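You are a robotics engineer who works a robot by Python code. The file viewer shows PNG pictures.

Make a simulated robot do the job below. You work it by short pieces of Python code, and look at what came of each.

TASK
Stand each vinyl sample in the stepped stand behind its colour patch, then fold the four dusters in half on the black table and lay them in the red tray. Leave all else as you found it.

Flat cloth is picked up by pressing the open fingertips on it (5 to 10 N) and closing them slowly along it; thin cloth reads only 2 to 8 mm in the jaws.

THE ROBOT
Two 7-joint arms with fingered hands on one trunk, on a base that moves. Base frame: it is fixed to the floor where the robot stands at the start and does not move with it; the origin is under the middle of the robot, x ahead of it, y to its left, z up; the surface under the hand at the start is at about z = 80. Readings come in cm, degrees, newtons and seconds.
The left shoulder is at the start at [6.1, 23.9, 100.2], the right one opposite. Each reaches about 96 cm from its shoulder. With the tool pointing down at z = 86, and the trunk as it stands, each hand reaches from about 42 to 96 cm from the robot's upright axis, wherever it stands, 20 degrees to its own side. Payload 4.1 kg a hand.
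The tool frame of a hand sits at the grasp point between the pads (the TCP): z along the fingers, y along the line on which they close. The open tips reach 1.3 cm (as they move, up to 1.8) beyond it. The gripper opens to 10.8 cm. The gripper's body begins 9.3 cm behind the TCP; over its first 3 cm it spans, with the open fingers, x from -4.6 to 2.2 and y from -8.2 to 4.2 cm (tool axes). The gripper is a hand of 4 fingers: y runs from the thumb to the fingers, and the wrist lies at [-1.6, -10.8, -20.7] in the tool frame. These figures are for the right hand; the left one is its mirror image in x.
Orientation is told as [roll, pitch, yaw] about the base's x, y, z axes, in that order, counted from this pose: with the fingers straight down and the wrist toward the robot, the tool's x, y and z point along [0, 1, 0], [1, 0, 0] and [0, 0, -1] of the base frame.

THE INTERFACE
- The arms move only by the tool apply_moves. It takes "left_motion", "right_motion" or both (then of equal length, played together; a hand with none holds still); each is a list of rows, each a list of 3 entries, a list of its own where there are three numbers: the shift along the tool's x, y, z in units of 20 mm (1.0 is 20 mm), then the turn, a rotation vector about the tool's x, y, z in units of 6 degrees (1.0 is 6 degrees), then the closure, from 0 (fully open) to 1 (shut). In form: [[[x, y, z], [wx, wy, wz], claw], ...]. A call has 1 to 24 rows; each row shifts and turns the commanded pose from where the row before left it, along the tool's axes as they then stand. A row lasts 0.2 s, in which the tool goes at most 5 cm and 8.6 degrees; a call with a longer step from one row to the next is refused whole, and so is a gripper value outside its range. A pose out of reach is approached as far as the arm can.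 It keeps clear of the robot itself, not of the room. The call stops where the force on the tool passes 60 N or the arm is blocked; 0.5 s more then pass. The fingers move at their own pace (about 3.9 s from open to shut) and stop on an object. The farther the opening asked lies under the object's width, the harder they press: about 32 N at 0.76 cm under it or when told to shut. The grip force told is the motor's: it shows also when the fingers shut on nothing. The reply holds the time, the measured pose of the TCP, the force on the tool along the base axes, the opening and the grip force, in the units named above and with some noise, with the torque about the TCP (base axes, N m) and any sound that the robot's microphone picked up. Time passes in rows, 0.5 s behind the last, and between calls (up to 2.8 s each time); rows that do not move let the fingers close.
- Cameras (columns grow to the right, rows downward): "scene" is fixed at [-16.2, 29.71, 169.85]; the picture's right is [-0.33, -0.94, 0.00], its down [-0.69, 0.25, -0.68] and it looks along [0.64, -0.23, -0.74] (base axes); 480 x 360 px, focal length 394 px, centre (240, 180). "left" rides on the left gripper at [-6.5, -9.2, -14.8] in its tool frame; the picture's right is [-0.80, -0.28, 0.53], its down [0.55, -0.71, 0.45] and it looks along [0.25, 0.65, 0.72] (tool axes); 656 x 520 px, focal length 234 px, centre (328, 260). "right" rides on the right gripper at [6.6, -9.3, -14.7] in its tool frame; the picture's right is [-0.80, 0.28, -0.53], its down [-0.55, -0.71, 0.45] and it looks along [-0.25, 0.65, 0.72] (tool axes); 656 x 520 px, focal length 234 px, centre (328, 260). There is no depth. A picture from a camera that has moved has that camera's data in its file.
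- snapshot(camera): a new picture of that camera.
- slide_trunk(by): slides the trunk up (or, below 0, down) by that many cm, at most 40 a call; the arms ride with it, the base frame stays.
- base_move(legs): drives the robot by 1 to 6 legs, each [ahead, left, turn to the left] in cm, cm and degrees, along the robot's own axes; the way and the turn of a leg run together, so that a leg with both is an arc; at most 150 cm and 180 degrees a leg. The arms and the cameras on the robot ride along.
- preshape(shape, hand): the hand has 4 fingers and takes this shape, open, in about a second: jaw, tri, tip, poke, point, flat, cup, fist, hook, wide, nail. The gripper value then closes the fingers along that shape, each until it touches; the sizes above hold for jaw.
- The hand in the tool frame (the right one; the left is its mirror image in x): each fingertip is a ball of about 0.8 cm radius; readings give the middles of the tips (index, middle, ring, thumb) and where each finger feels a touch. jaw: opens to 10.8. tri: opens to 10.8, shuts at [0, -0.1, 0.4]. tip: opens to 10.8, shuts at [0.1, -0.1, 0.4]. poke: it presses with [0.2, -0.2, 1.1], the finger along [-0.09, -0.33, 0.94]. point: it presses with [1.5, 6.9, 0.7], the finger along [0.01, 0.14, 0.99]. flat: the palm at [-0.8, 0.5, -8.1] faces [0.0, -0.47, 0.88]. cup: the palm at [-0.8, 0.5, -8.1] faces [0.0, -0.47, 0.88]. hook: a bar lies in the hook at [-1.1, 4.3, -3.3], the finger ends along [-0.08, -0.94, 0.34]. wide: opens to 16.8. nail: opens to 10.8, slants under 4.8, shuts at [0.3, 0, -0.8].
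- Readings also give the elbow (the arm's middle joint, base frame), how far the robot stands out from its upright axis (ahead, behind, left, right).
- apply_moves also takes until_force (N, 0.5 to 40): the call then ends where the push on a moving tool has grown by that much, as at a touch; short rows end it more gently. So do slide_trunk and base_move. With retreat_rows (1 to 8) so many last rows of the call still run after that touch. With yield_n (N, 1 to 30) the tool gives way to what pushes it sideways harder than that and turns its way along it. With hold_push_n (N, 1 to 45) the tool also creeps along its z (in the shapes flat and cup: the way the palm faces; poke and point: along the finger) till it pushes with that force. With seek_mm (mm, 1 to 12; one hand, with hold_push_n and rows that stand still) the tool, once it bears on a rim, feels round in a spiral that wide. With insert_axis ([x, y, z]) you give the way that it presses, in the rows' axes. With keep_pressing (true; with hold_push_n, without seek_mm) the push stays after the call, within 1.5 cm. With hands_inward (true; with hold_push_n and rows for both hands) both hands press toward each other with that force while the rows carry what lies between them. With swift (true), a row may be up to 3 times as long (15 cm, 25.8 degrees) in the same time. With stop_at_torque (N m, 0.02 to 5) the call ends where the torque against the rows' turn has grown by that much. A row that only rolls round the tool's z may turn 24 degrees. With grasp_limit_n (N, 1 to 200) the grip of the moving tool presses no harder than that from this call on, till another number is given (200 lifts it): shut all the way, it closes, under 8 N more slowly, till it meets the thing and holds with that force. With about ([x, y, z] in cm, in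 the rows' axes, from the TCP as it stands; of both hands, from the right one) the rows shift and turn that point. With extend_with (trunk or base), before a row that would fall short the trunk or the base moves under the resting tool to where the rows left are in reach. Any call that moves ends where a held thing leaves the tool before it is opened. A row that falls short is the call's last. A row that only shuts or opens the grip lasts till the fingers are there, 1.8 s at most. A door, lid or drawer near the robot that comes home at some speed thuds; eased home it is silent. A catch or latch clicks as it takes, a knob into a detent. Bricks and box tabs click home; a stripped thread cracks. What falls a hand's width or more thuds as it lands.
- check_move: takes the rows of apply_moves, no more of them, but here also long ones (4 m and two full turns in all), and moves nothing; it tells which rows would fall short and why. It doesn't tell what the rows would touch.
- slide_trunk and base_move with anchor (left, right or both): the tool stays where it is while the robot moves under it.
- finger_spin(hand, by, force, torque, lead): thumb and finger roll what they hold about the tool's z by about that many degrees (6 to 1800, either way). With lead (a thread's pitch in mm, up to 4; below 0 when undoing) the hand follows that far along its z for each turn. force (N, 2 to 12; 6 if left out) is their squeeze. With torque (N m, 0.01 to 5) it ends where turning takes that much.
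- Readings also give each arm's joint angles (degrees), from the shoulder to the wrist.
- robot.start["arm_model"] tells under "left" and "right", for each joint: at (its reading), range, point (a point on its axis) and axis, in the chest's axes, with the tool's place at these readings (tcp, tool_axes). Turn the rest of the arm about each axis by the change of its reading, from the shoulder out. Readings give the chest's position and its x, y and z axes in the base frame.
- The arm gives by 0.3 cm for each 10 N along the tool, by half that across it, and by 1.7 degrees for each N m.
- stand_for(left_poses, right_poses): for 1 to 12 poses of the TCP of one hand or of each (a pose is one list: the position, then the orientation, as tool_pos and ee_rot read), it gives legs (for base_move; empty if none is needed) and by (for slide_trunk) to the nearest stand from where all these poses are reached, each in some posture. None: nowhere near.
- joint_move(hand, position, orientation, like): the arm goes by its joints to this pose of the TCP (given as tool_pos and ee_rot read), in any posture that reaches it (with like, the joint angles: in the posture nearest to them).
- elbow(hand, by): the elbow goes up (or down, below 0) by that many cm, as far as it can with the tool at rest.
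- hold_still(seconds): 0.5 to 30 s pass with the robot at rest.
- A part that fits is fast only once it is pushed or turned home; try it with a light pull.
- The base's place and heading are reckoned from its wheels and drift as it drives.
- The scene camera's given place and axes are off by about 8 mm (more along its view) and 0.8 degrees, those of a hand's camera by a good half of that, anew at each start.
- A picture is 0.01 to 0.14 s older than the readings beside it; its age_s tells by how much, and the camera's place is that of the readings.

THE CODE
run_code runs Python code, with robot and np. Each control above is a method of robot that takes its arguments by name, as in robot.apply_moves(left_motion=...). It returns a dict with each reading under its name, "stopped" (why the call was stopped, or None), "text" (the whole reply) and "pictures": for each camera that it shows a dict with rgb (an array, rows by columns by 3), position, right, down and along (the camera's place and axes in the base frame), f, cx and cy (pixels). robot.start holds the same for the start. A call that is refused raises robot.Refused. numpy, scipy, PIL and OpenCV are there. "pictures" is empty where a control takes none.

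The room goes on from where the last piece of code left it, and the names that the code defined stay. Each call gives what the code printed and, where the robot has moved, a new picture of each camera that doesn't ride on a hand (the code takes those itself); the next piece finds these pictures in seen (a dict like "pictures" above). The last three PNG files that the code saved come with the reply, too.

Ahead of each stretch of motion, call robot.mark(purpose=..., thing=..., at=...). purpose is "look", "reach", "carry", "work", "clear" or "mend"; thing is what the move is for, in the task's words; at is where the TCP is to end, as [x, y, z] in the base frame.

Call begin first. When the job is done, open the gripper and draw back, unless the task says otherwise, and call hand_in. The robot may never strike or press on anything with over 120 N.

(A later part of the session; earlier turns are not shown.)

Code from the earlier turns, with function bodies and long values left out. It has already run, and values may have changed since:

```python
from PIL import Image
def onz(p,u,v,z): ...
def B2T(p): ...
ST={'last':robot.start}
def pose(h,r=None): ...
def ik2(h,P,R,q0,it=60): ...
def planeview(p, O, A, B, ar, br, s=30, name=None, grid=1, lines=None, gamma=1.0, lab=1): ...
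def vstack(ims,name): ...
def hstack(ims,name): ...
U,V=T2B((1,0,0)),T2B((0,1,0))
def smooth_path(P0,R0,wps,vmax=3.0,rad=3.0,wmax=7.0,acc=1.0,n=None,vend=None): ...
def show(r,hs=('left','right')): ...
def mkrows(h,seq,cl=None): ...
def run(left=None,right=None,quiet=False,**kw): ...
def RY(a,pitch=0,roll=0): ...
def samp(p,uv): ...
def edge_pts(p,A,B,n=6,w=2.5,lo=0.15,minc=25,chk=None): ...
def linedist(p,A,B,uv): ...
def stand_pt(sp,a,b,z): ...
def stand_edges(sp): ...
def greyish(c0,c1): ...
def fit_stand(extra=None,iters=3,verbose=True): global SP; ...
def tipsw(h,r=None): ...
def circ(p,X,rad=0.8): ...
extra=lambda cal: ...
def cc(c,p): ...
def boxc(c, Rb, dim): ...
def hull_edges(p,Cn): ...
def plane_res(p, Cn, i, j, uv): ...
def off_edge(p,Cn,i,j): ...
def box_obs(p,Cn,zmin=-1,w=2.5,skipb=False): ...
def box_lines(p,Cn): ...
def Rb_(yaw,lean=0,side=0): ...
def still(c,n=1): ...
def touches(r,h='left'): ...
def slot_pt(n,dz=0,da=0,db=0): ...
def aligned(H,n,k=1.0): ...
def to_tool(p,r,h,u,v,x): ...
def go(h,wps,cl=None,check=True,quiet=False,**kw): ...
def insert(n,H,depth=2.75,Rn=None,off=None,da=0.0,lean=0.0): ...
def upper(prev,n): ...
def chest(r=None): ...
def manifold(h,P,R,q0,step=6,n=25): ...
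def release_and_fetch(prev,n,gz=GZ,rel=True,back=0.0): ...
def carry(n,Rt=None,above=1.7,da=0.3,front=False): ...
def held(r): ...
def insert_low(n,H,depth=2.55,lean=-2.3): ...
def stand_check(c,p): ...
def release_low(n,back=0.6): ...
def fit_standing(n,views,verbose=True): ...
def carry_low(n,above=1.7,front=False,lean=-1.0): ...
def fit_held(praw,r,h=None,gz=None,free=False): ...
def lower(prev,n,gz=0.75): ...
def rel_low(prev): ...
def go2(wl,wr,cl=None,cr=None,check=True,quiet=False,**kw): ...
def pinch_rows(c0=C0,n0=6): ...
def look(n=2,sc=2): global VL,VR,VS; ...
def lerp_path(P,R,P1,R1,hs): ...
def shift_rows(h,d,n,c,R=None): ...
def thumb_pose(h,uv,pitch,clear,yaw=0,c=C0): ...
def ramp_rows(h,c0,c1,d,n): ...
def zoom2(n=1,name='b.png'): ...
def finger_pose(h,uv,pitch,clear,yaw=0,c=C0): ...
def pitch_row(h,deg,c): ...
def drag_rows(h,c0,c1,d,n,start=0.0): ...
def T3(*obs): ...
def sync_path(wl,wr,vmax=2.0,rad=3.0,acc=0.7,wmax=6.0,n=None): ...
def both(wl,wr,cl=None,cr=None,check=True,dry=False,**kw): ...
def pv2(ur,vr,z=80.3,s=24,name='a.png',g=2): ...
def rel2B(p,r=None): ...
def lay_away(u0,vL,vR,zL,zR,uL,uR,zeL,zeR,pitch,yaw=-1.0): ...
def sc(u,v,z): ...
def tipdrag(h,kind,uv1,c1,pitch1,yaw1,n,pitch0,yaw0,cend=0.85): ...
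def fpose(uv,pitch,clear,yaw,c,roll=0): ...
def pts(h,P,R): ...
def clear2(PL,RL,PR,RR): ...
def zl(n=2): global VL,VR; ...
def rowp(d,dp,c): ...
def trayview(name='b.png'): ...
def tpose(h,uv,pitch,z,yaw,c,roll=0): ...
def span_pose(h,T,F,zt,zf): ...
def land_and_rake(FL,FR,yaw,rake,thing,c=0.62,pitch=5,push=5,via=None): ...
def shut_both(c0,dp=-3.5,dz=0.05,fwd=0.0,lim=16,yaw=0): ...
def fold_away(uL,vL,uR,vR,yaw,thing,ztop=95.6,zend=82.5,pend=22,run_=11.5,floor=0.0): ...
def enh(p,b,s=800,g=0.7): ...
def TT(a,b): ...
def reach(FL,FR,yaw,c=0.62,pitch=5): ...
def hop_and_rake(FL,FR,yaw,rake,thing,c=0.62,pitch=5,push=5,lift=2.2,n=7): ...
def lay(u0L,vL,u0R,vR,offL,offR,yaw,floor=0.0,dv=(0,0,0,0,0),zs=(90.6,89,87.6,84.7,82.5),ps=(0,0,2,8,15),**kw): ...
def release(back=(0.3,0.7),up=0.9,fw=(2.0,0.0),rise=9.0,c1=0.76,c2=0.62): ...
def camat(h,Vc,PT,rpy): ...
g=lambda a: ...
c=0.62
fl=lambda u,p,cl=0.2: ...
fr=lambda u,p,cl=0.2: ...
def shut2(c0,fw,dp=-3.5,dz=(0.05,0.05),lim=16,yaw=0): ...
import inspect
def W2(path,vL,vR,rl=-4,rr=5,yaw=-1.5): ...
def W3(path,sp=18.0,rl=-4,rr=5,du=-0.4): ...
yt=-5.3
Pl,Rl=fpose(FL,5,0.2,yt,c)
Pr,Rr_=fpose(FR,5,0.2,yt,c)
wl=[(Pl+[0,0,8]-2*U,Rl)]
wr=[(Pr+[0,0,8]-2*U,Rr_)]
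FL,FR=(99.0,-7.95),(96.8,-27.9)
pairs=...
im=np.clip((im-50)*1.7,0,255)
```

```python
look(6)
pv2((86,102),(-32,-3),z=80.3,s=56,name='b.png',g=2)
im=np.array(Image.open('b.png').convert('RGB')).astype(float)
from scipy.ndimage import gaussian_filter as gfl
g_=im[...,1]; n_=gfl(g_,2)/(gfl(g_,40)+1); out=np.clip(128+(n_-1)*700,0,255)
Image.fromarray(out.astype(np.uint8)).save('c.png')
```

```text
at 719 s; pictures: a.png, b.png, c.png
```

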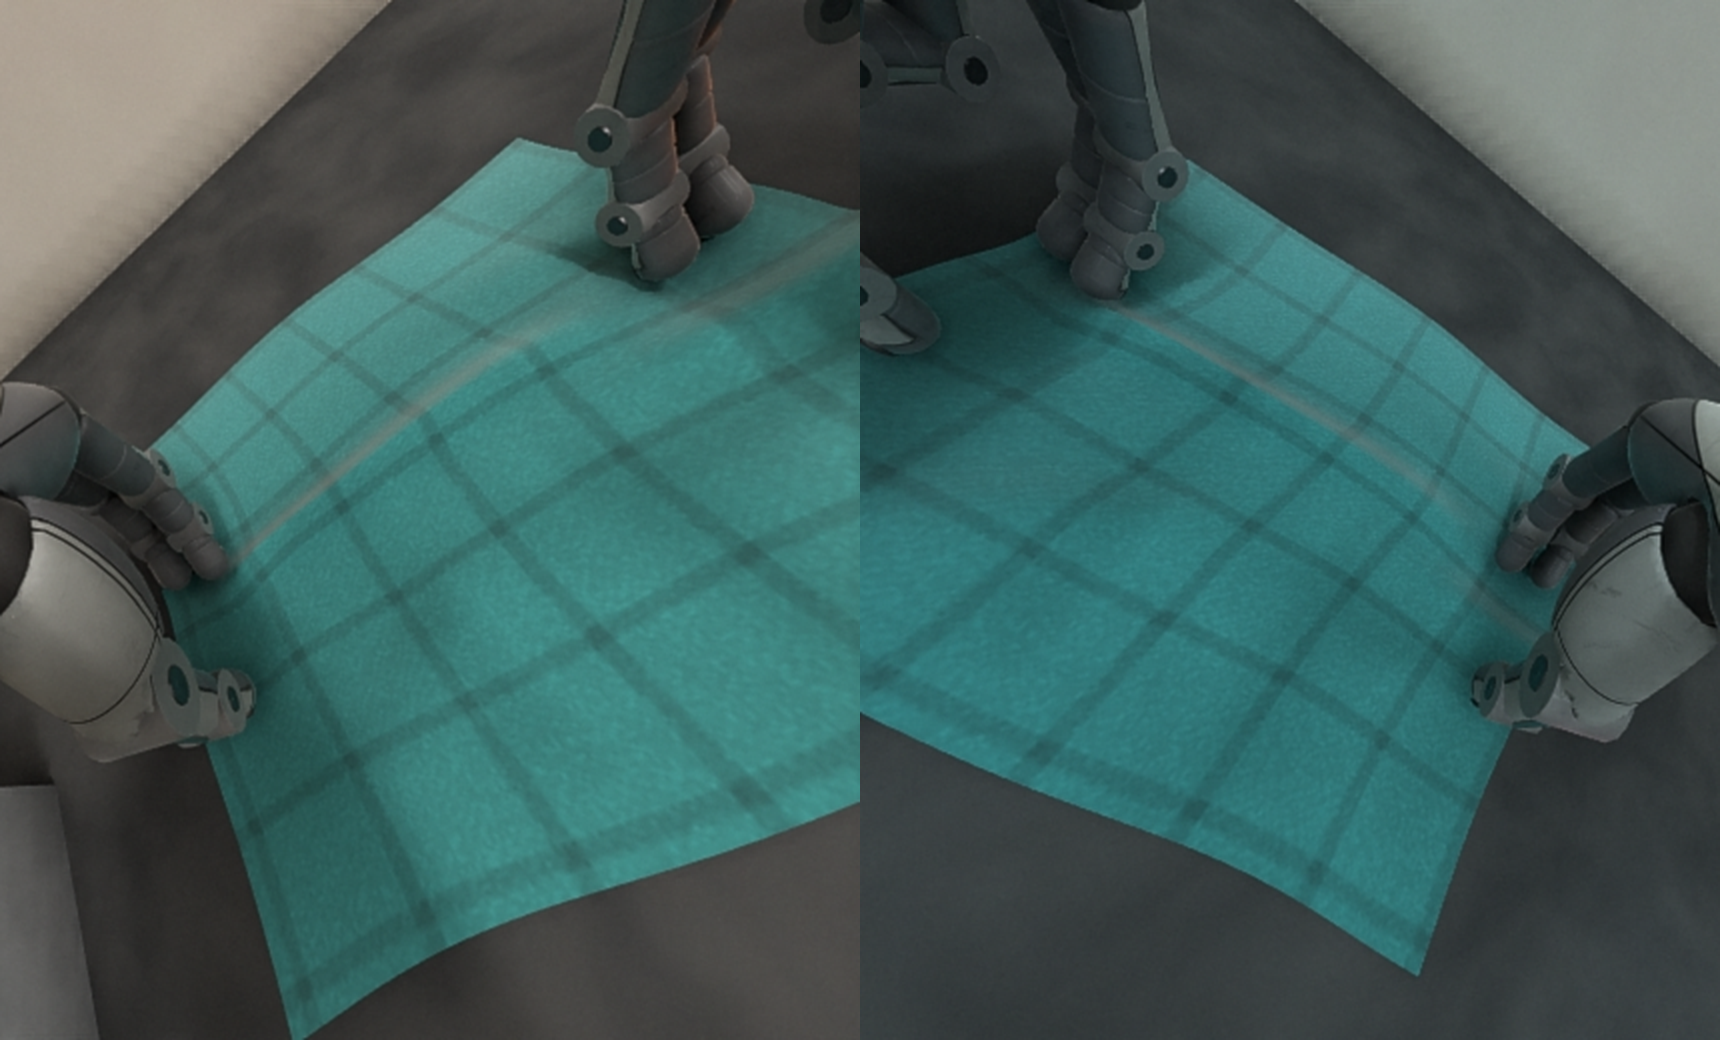

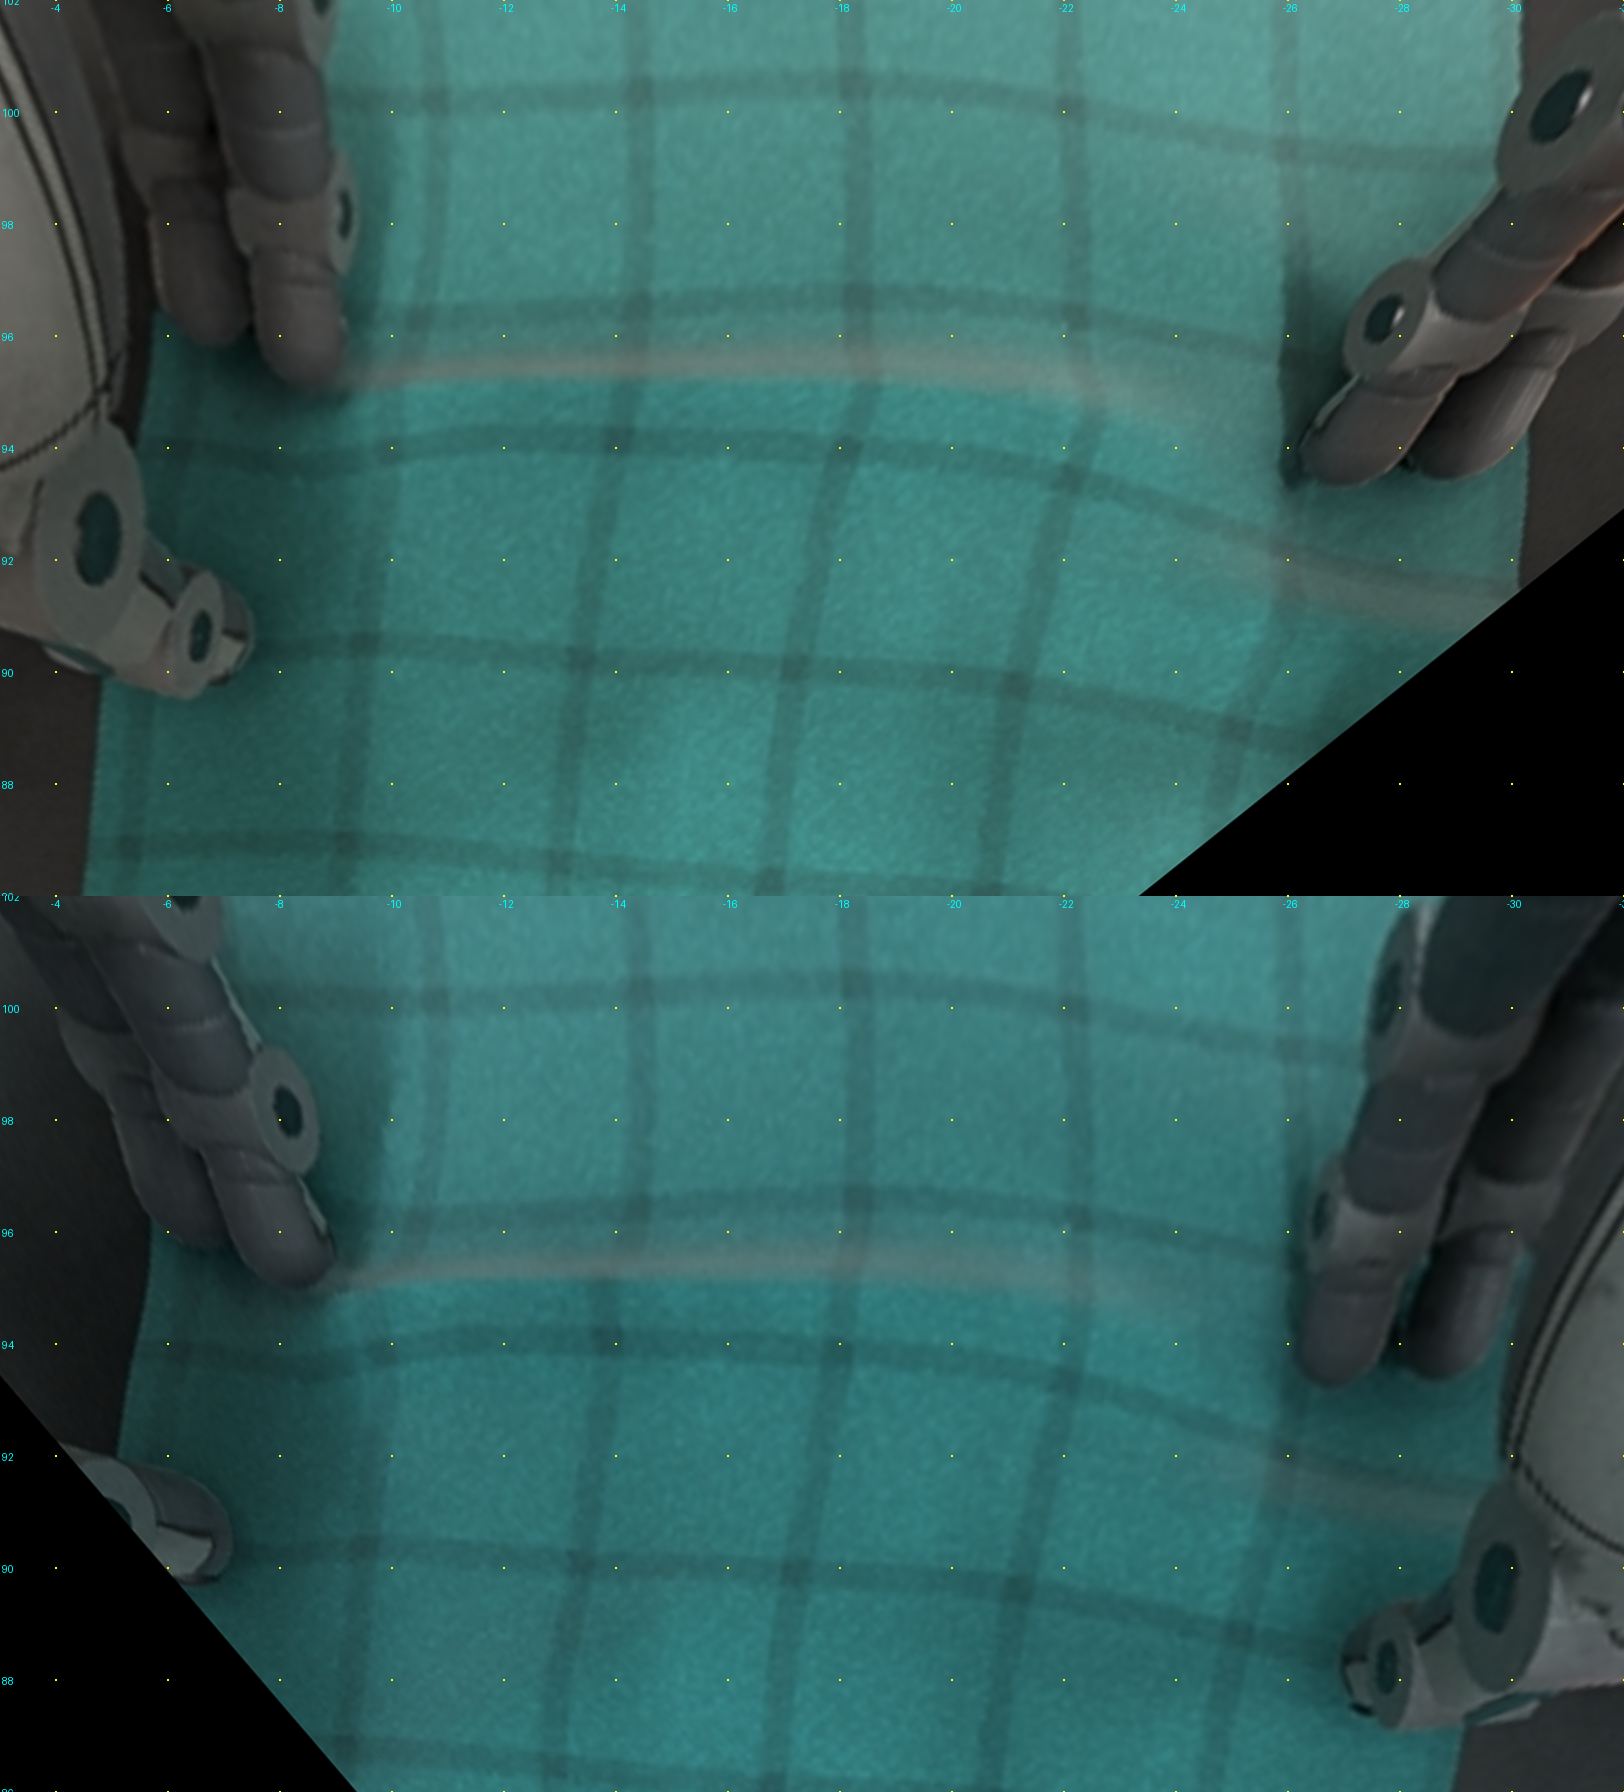

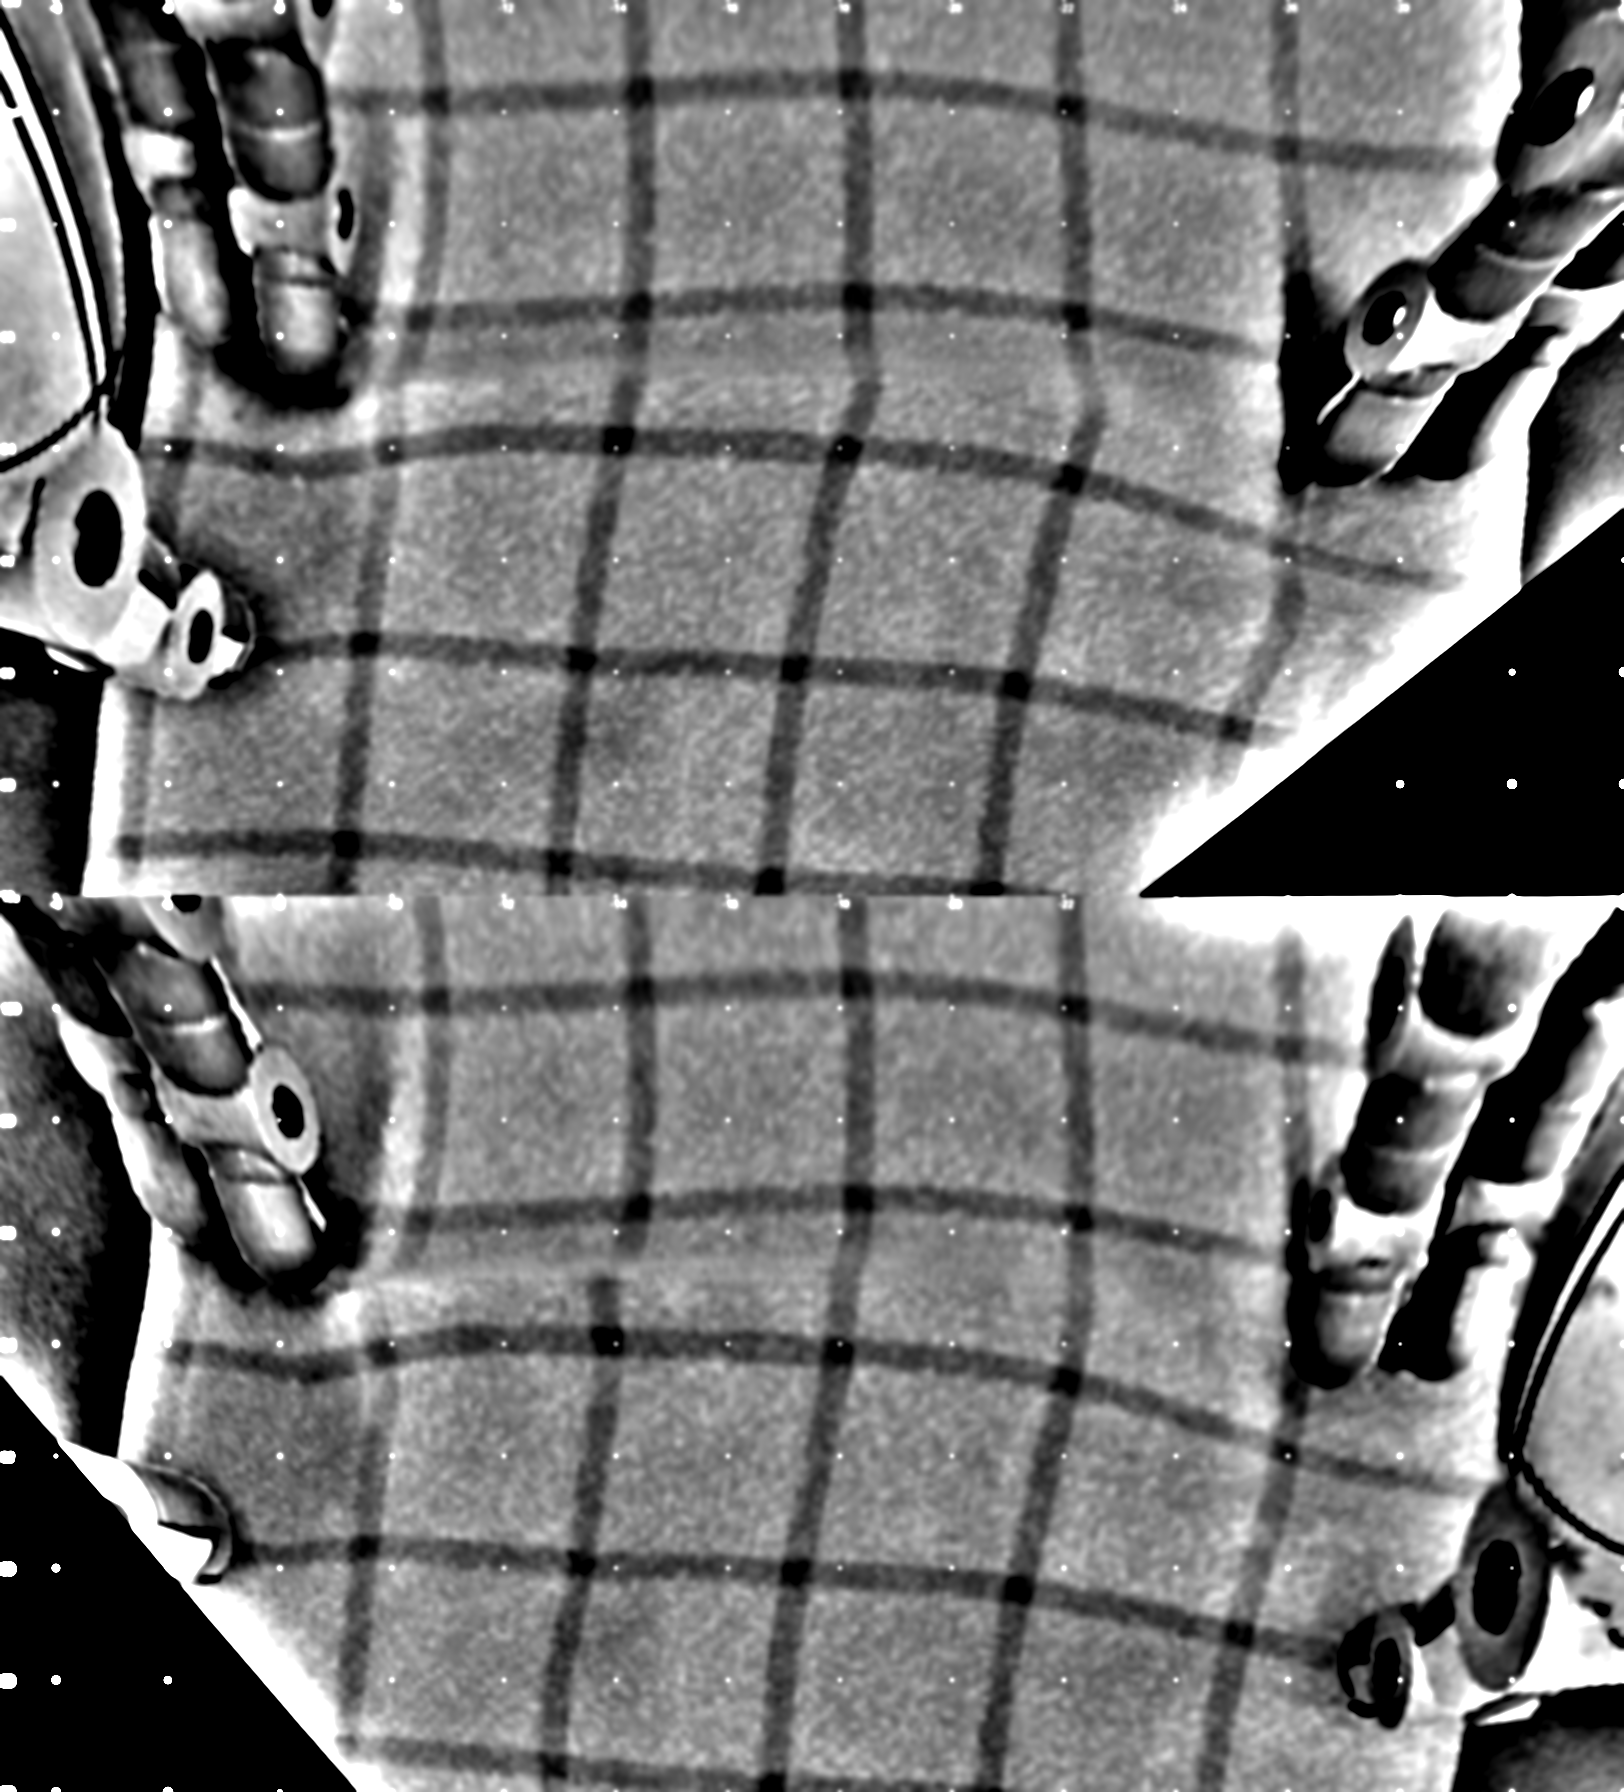

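```python
P,R=pose('left')
Pt,Rt=fpose((94.9,-7.7),5,0.05,yt,c)
robot.mark(purpose='work',thing='teal duster',at=[float(x) for x in Pt])
wps=[(P+[0,0,1.5]+0.1*U,Rt),(Pt+[0,0,1.3]+0.55*U,Rt),(Pt,Rt)]
r=go('left',wps,c,vmax=0.8,acc=0.45,rad=0.4)
r=run(left=still(c,4),hold_push_n=5)
look(4)
def enh(ur,vr,s=50):
    pv2(ur,vr,z=80.3,s=s,name='b.png',g=2)
    im=np.array(Image.open('b.png').convert('RGB')).astype(float)
    g_=im[...,1]; n_=gfl(g_,2)/(gfl(g_,40)+1); out=np.clip(128+(n_-1)*500,0,255)
    Image.fromarray(out.astype(np.uint8)).save('b.png')
enh((84,102),(-32,-3),40)
for h in ('left','right'):
    P,R=pose(h); print(h,[B2T(P+R@np.array(t)).round(1) for t in ST['last'][h+'_fingertips']])
```

```text
t 721.2 stopped: None
left T [92.08 -7.36 81.54] rot [-0.1, 4.9, 7.9] F [1.8, 1.8, 6.2] w 4.19 gf 0.0 q [88, 48, -84, 96, 65, -65, 70]
t 722.1 stopped: None
left T [92.1  -7.33 81.61] rot [-0.1, 5.0, 8.0] F [2.3, 1.9, 4.5] w 3.99 gf 0.0 q [88, 48, -84, 96, 66, -65, 70]
  | left_mean force: [2.15, 1.74, 6.51]
  | right_mean force: [1.4, -0.46, 5.31]
left [array([94.7, -8.6, 80.9]), array([95. , -6.6, 81. ]), array([92.1, -4.6, 87.6]), array([89.2, -6.8, 81.5])]
right [array([ 93.8, -26.8,  80.8]), array([ 93.7, -28.6,  81. ]), array([ 90.5, -30.1,  87.7]), array([ 88.1, -27.4,  81.5])]
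at 722 s; pictures: scene, a.png, b.png
```

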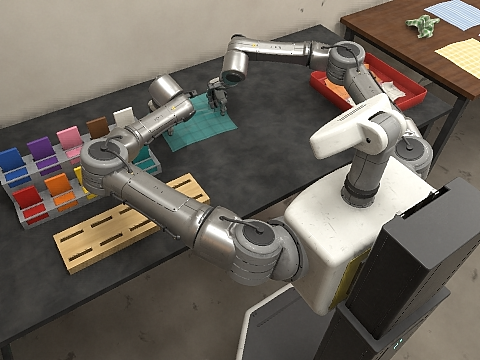

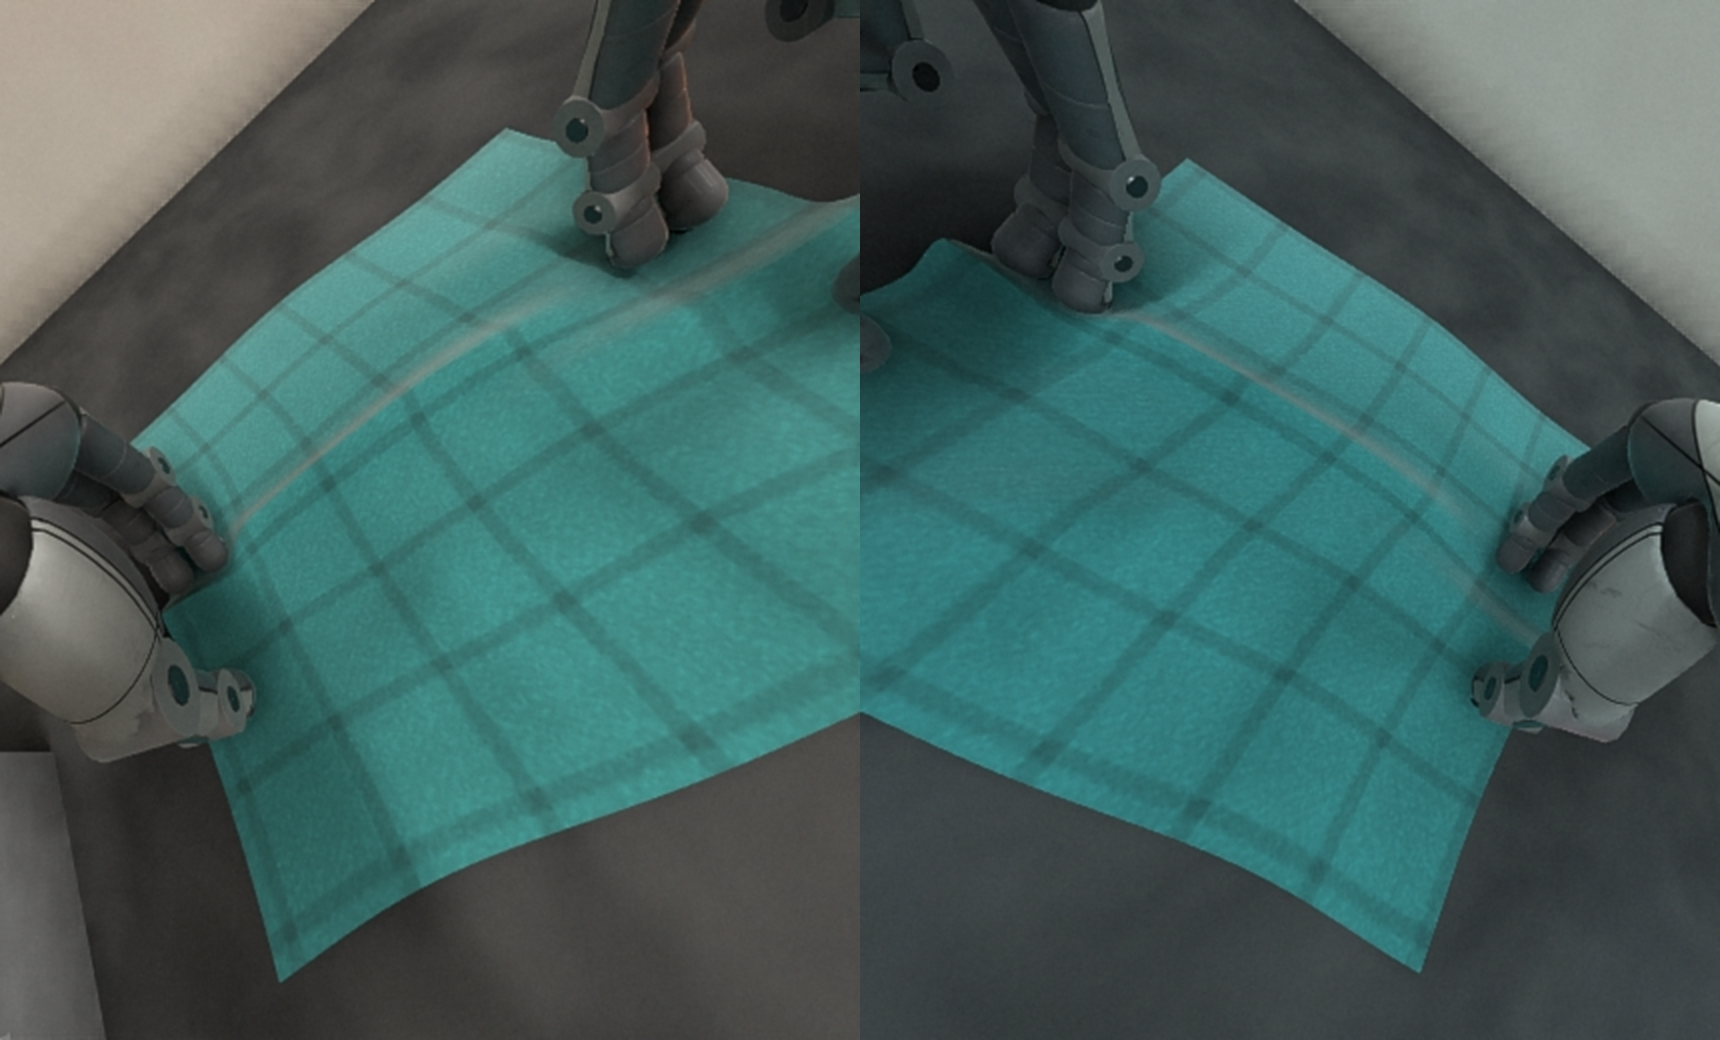

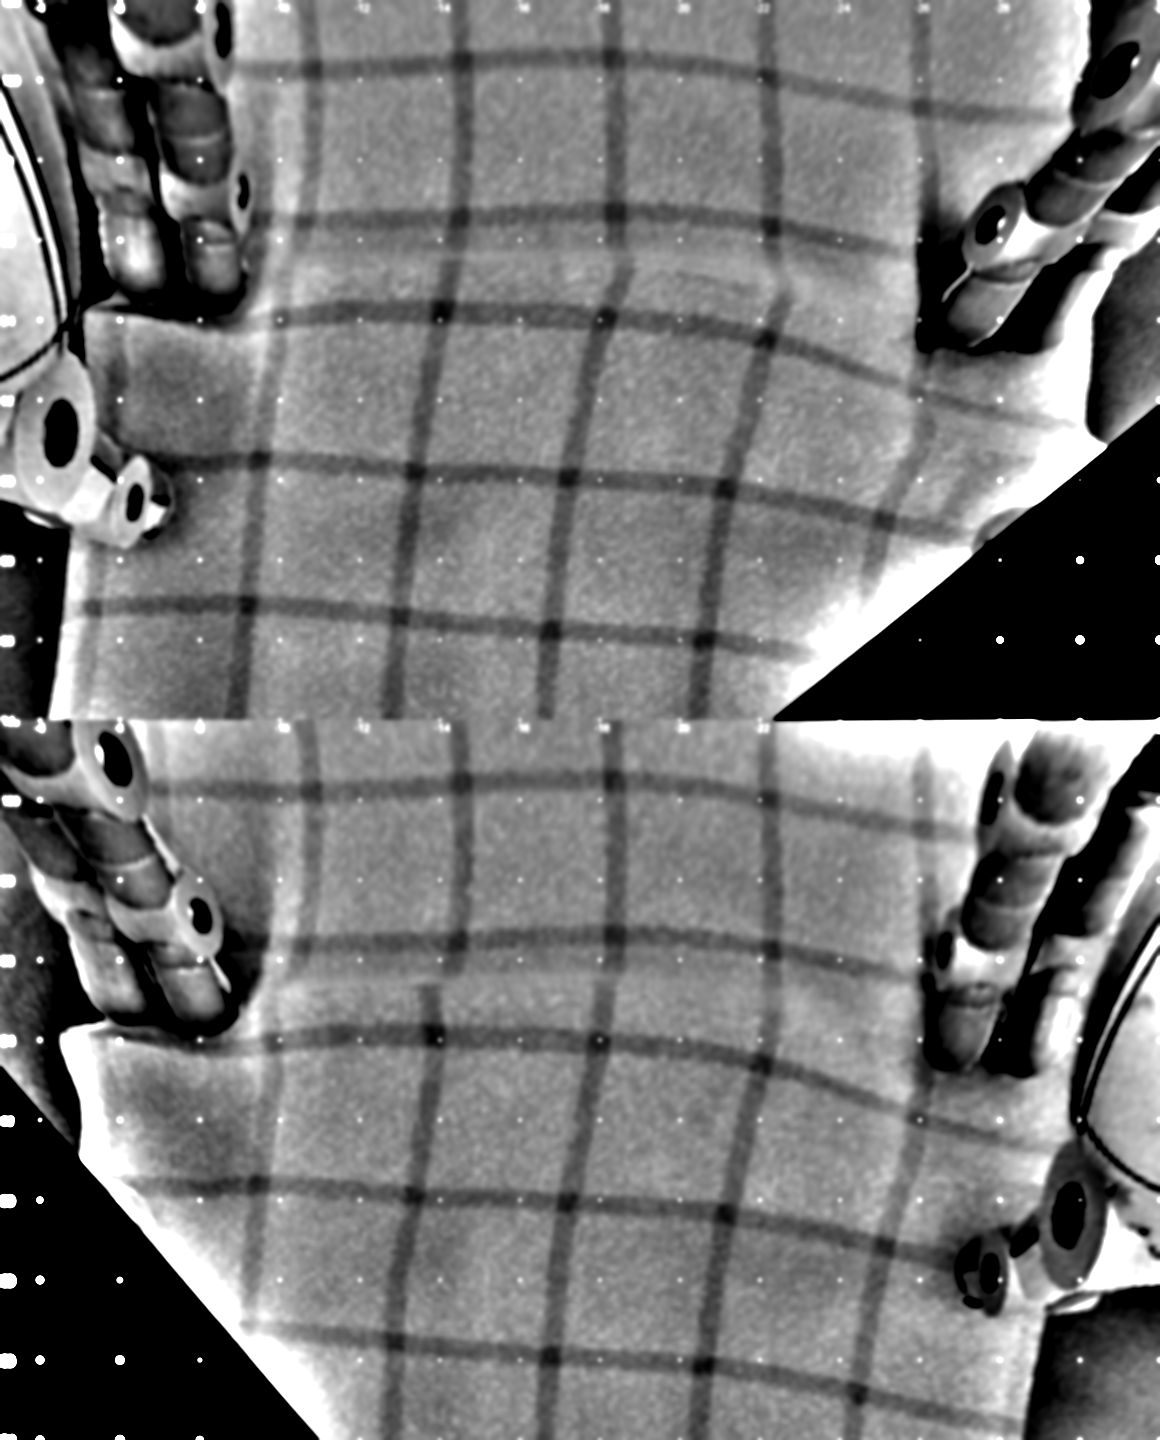

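```python
y=RY(yt,0)@[0,1,0]
robot.mark(purpose='work',thing='teal duster',at=[float(x) for x in pose('left')[0]-1.0*y])
r=run(left=still(c,1)+shift_rows('left',-1.0*y,5,c),right=still(c,1)+shift_rows('right',-1.6*y,5,c),hold_push_n=5)
look(4)
enh((84,102),(-32,-3),40)
for h in ('left','right'):
    P,R=pose(h); print(h,[B2T(P+R@np.array(t)).round(1) for t in ST['last'][h+'_fingertips']])
```

```text
t 723.8 stopped: None
left T [91.1  -7.29 81.51] rot [-0.1, 5.0, 7.9] F [3.4, -0.2, 4.3] w 4.06 gf 0.0 q [88, 49, -84, 98, 65, -66, 71]
right T [ 89.45 -27.33  81.57] rot [-0.2, 4.8, 8.3] F [1.6, 1.4, 2.2] w 4.12 gf 0.1 q [90, 43, -78, 76, -110, 71, -121]
left [array([93.5, -8.4, 80.9]), array([93.9, -6.6, 80.9]), array([91.1, -4.5, 87.5]), array([88.2, -6.8, 81.4])]
right [array([ 92. , -26.5,  81.1]), array([ 92.3, -28.5,  80.9]), array([ 89. , -29.9,  87.7]), array([ 86.6, -27.2,  81.5])]
at 724 s; pictures: scene, a.png, b.png
```

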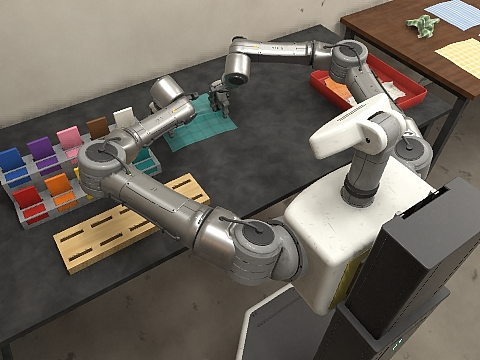

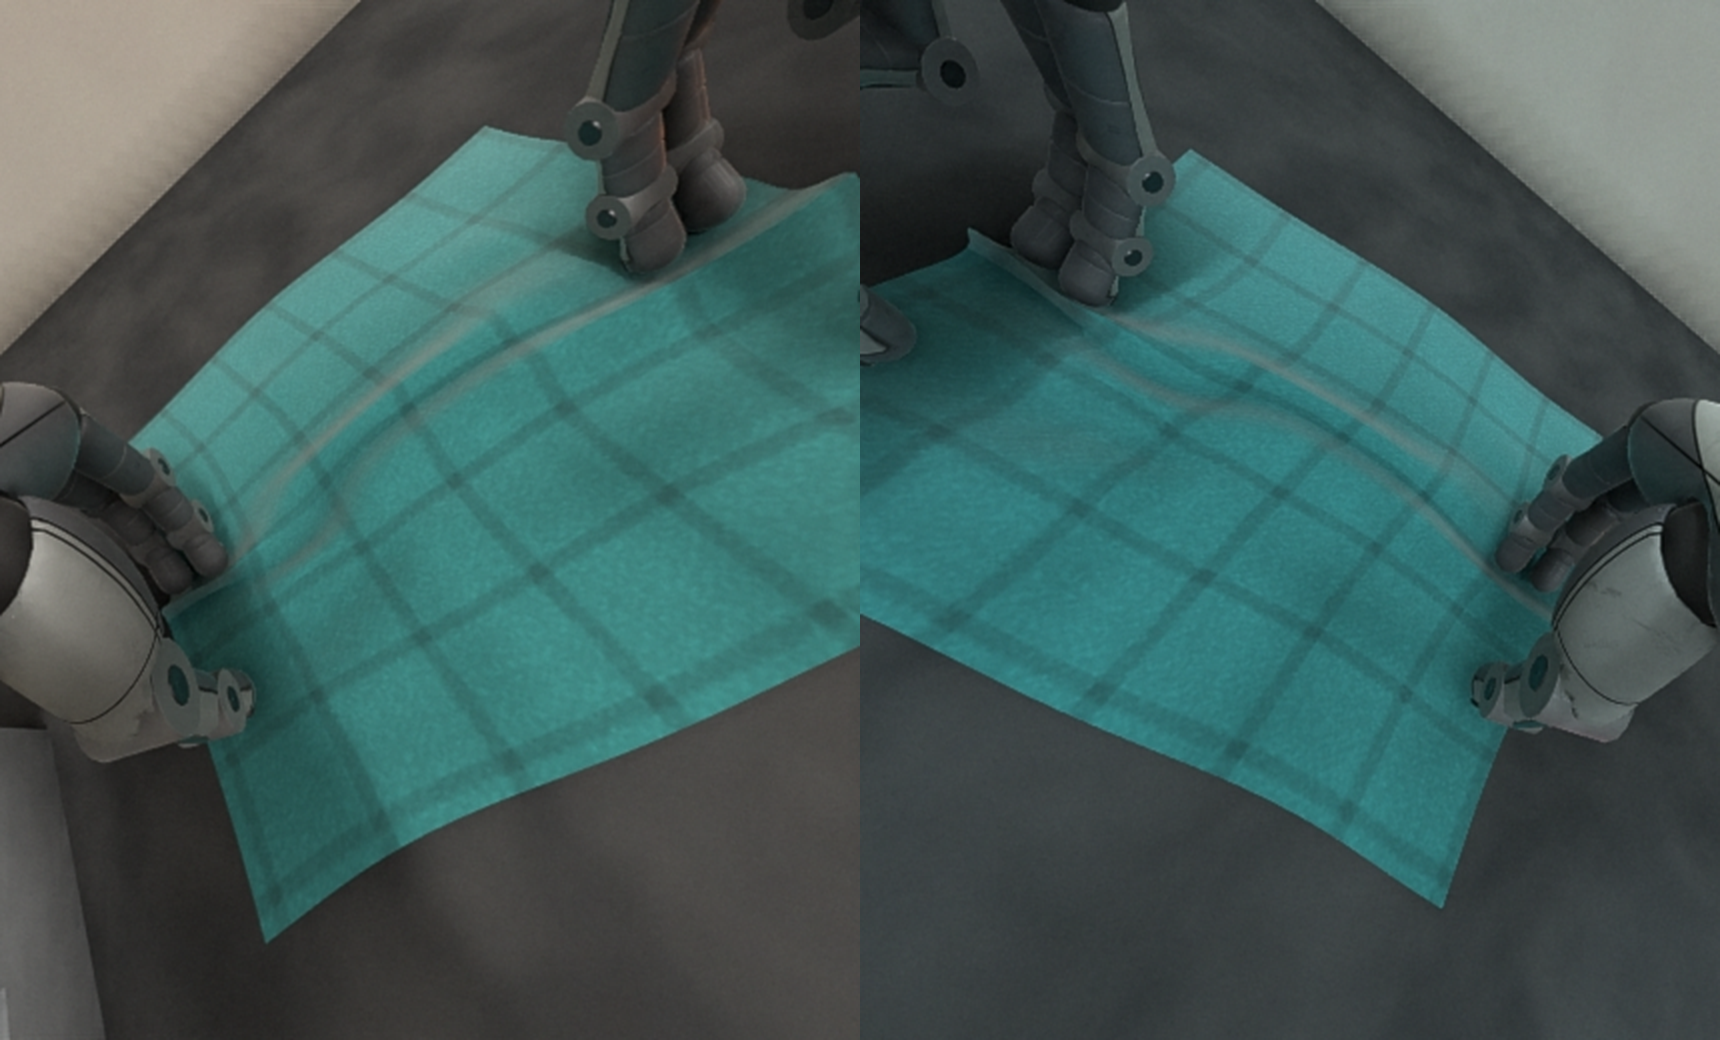

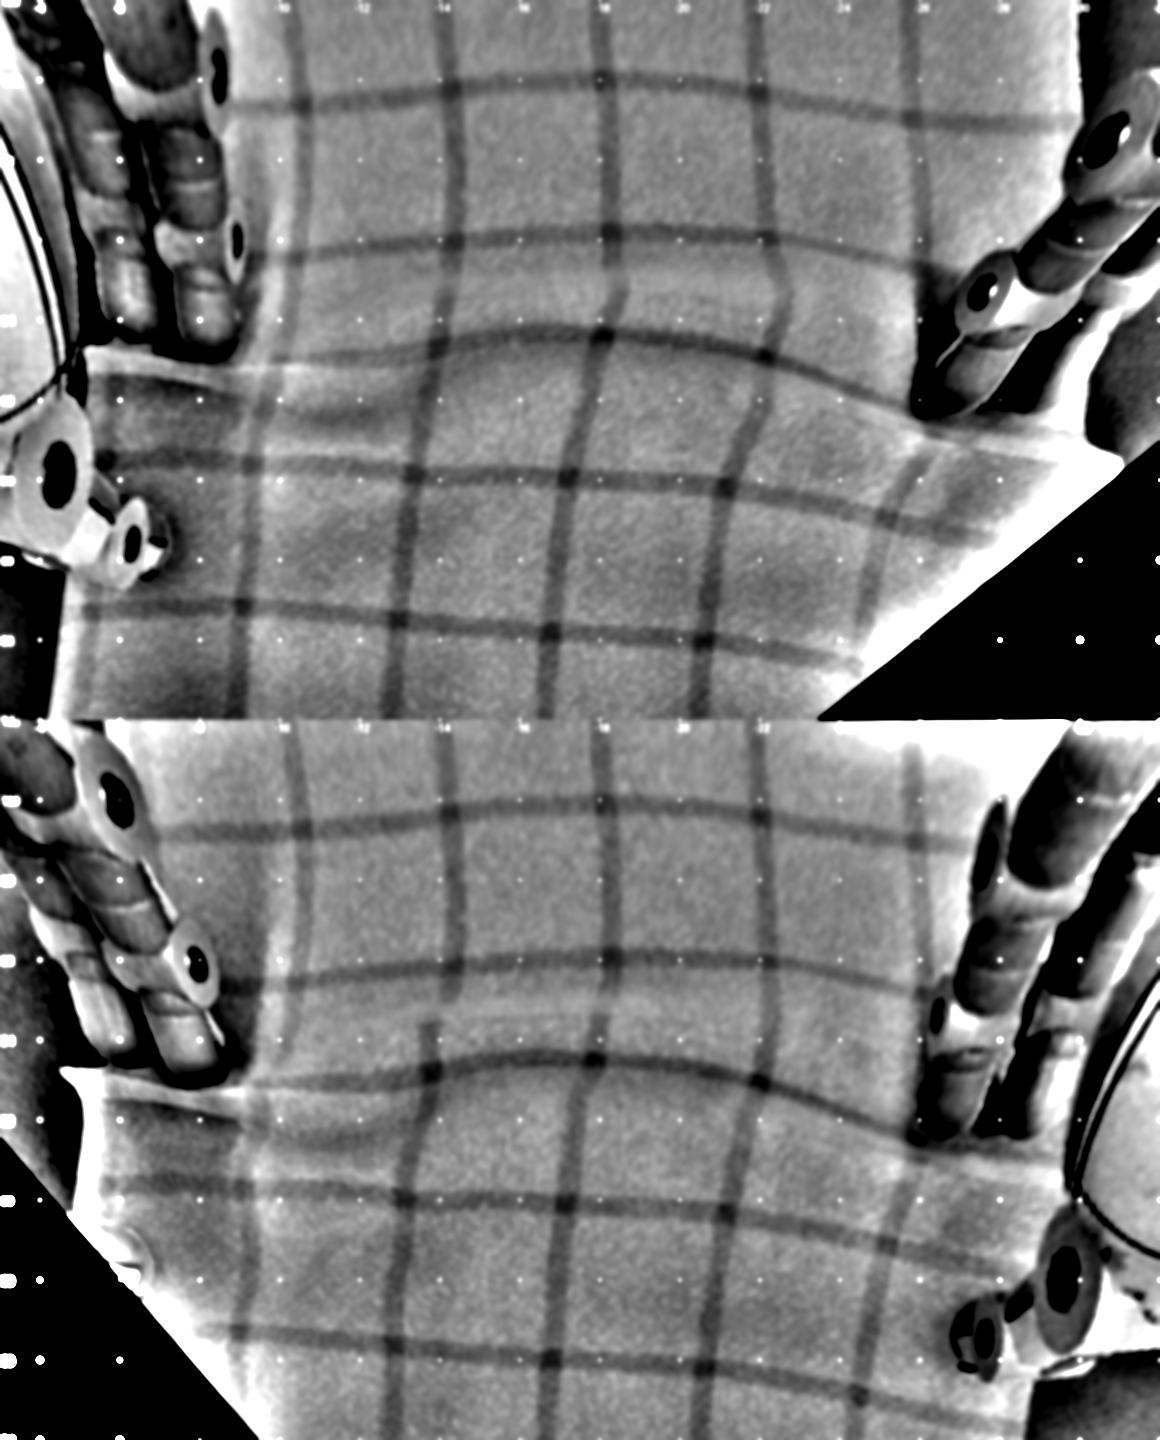

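```python
hstack([Image.fromarray(VR['rgb'].astype(np.uint8)).crop((20,80,160,220)).resize((840,840),Image.LANCZOS),Image.fromarray(VL['rgb'].astype(np.uint8)).crop((516,60,656,200)).resize((840,840),Image.LANCZOS)],'b.png')
hstack([Image.fromarray(VL['rgb'].astype(np.uint8)).crop((290,240,430,380)).resize((840,840),Image.LANCZOS),Image.fromarray(VR['rgb'].astype(np.uint8)).crop((240,230,380,370)).resize((840,840),Image.LANCZOS)],'c.png')
for nm in ('b.png','c.png'):
    im=np.array(Image.open(nm).convert('RGB')).astype(float); im=255*(im/255)**0.6; im=np.clip((im-50)*1.6,0,255); Image.fromarray(im.astype(np.uint8)).save(nm)
for a,b in [((163,608),(972,230)),((690,285),(1490,575))]:
    p,e=TT(a,b); print(np.round(p,1),np.round(np.abs(e).max(),1))
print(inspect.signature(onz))
```

```text
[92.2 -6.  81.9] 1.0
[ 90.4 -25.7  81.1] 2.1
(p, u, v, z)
at 724 s; pictures: b.png, c.png
```

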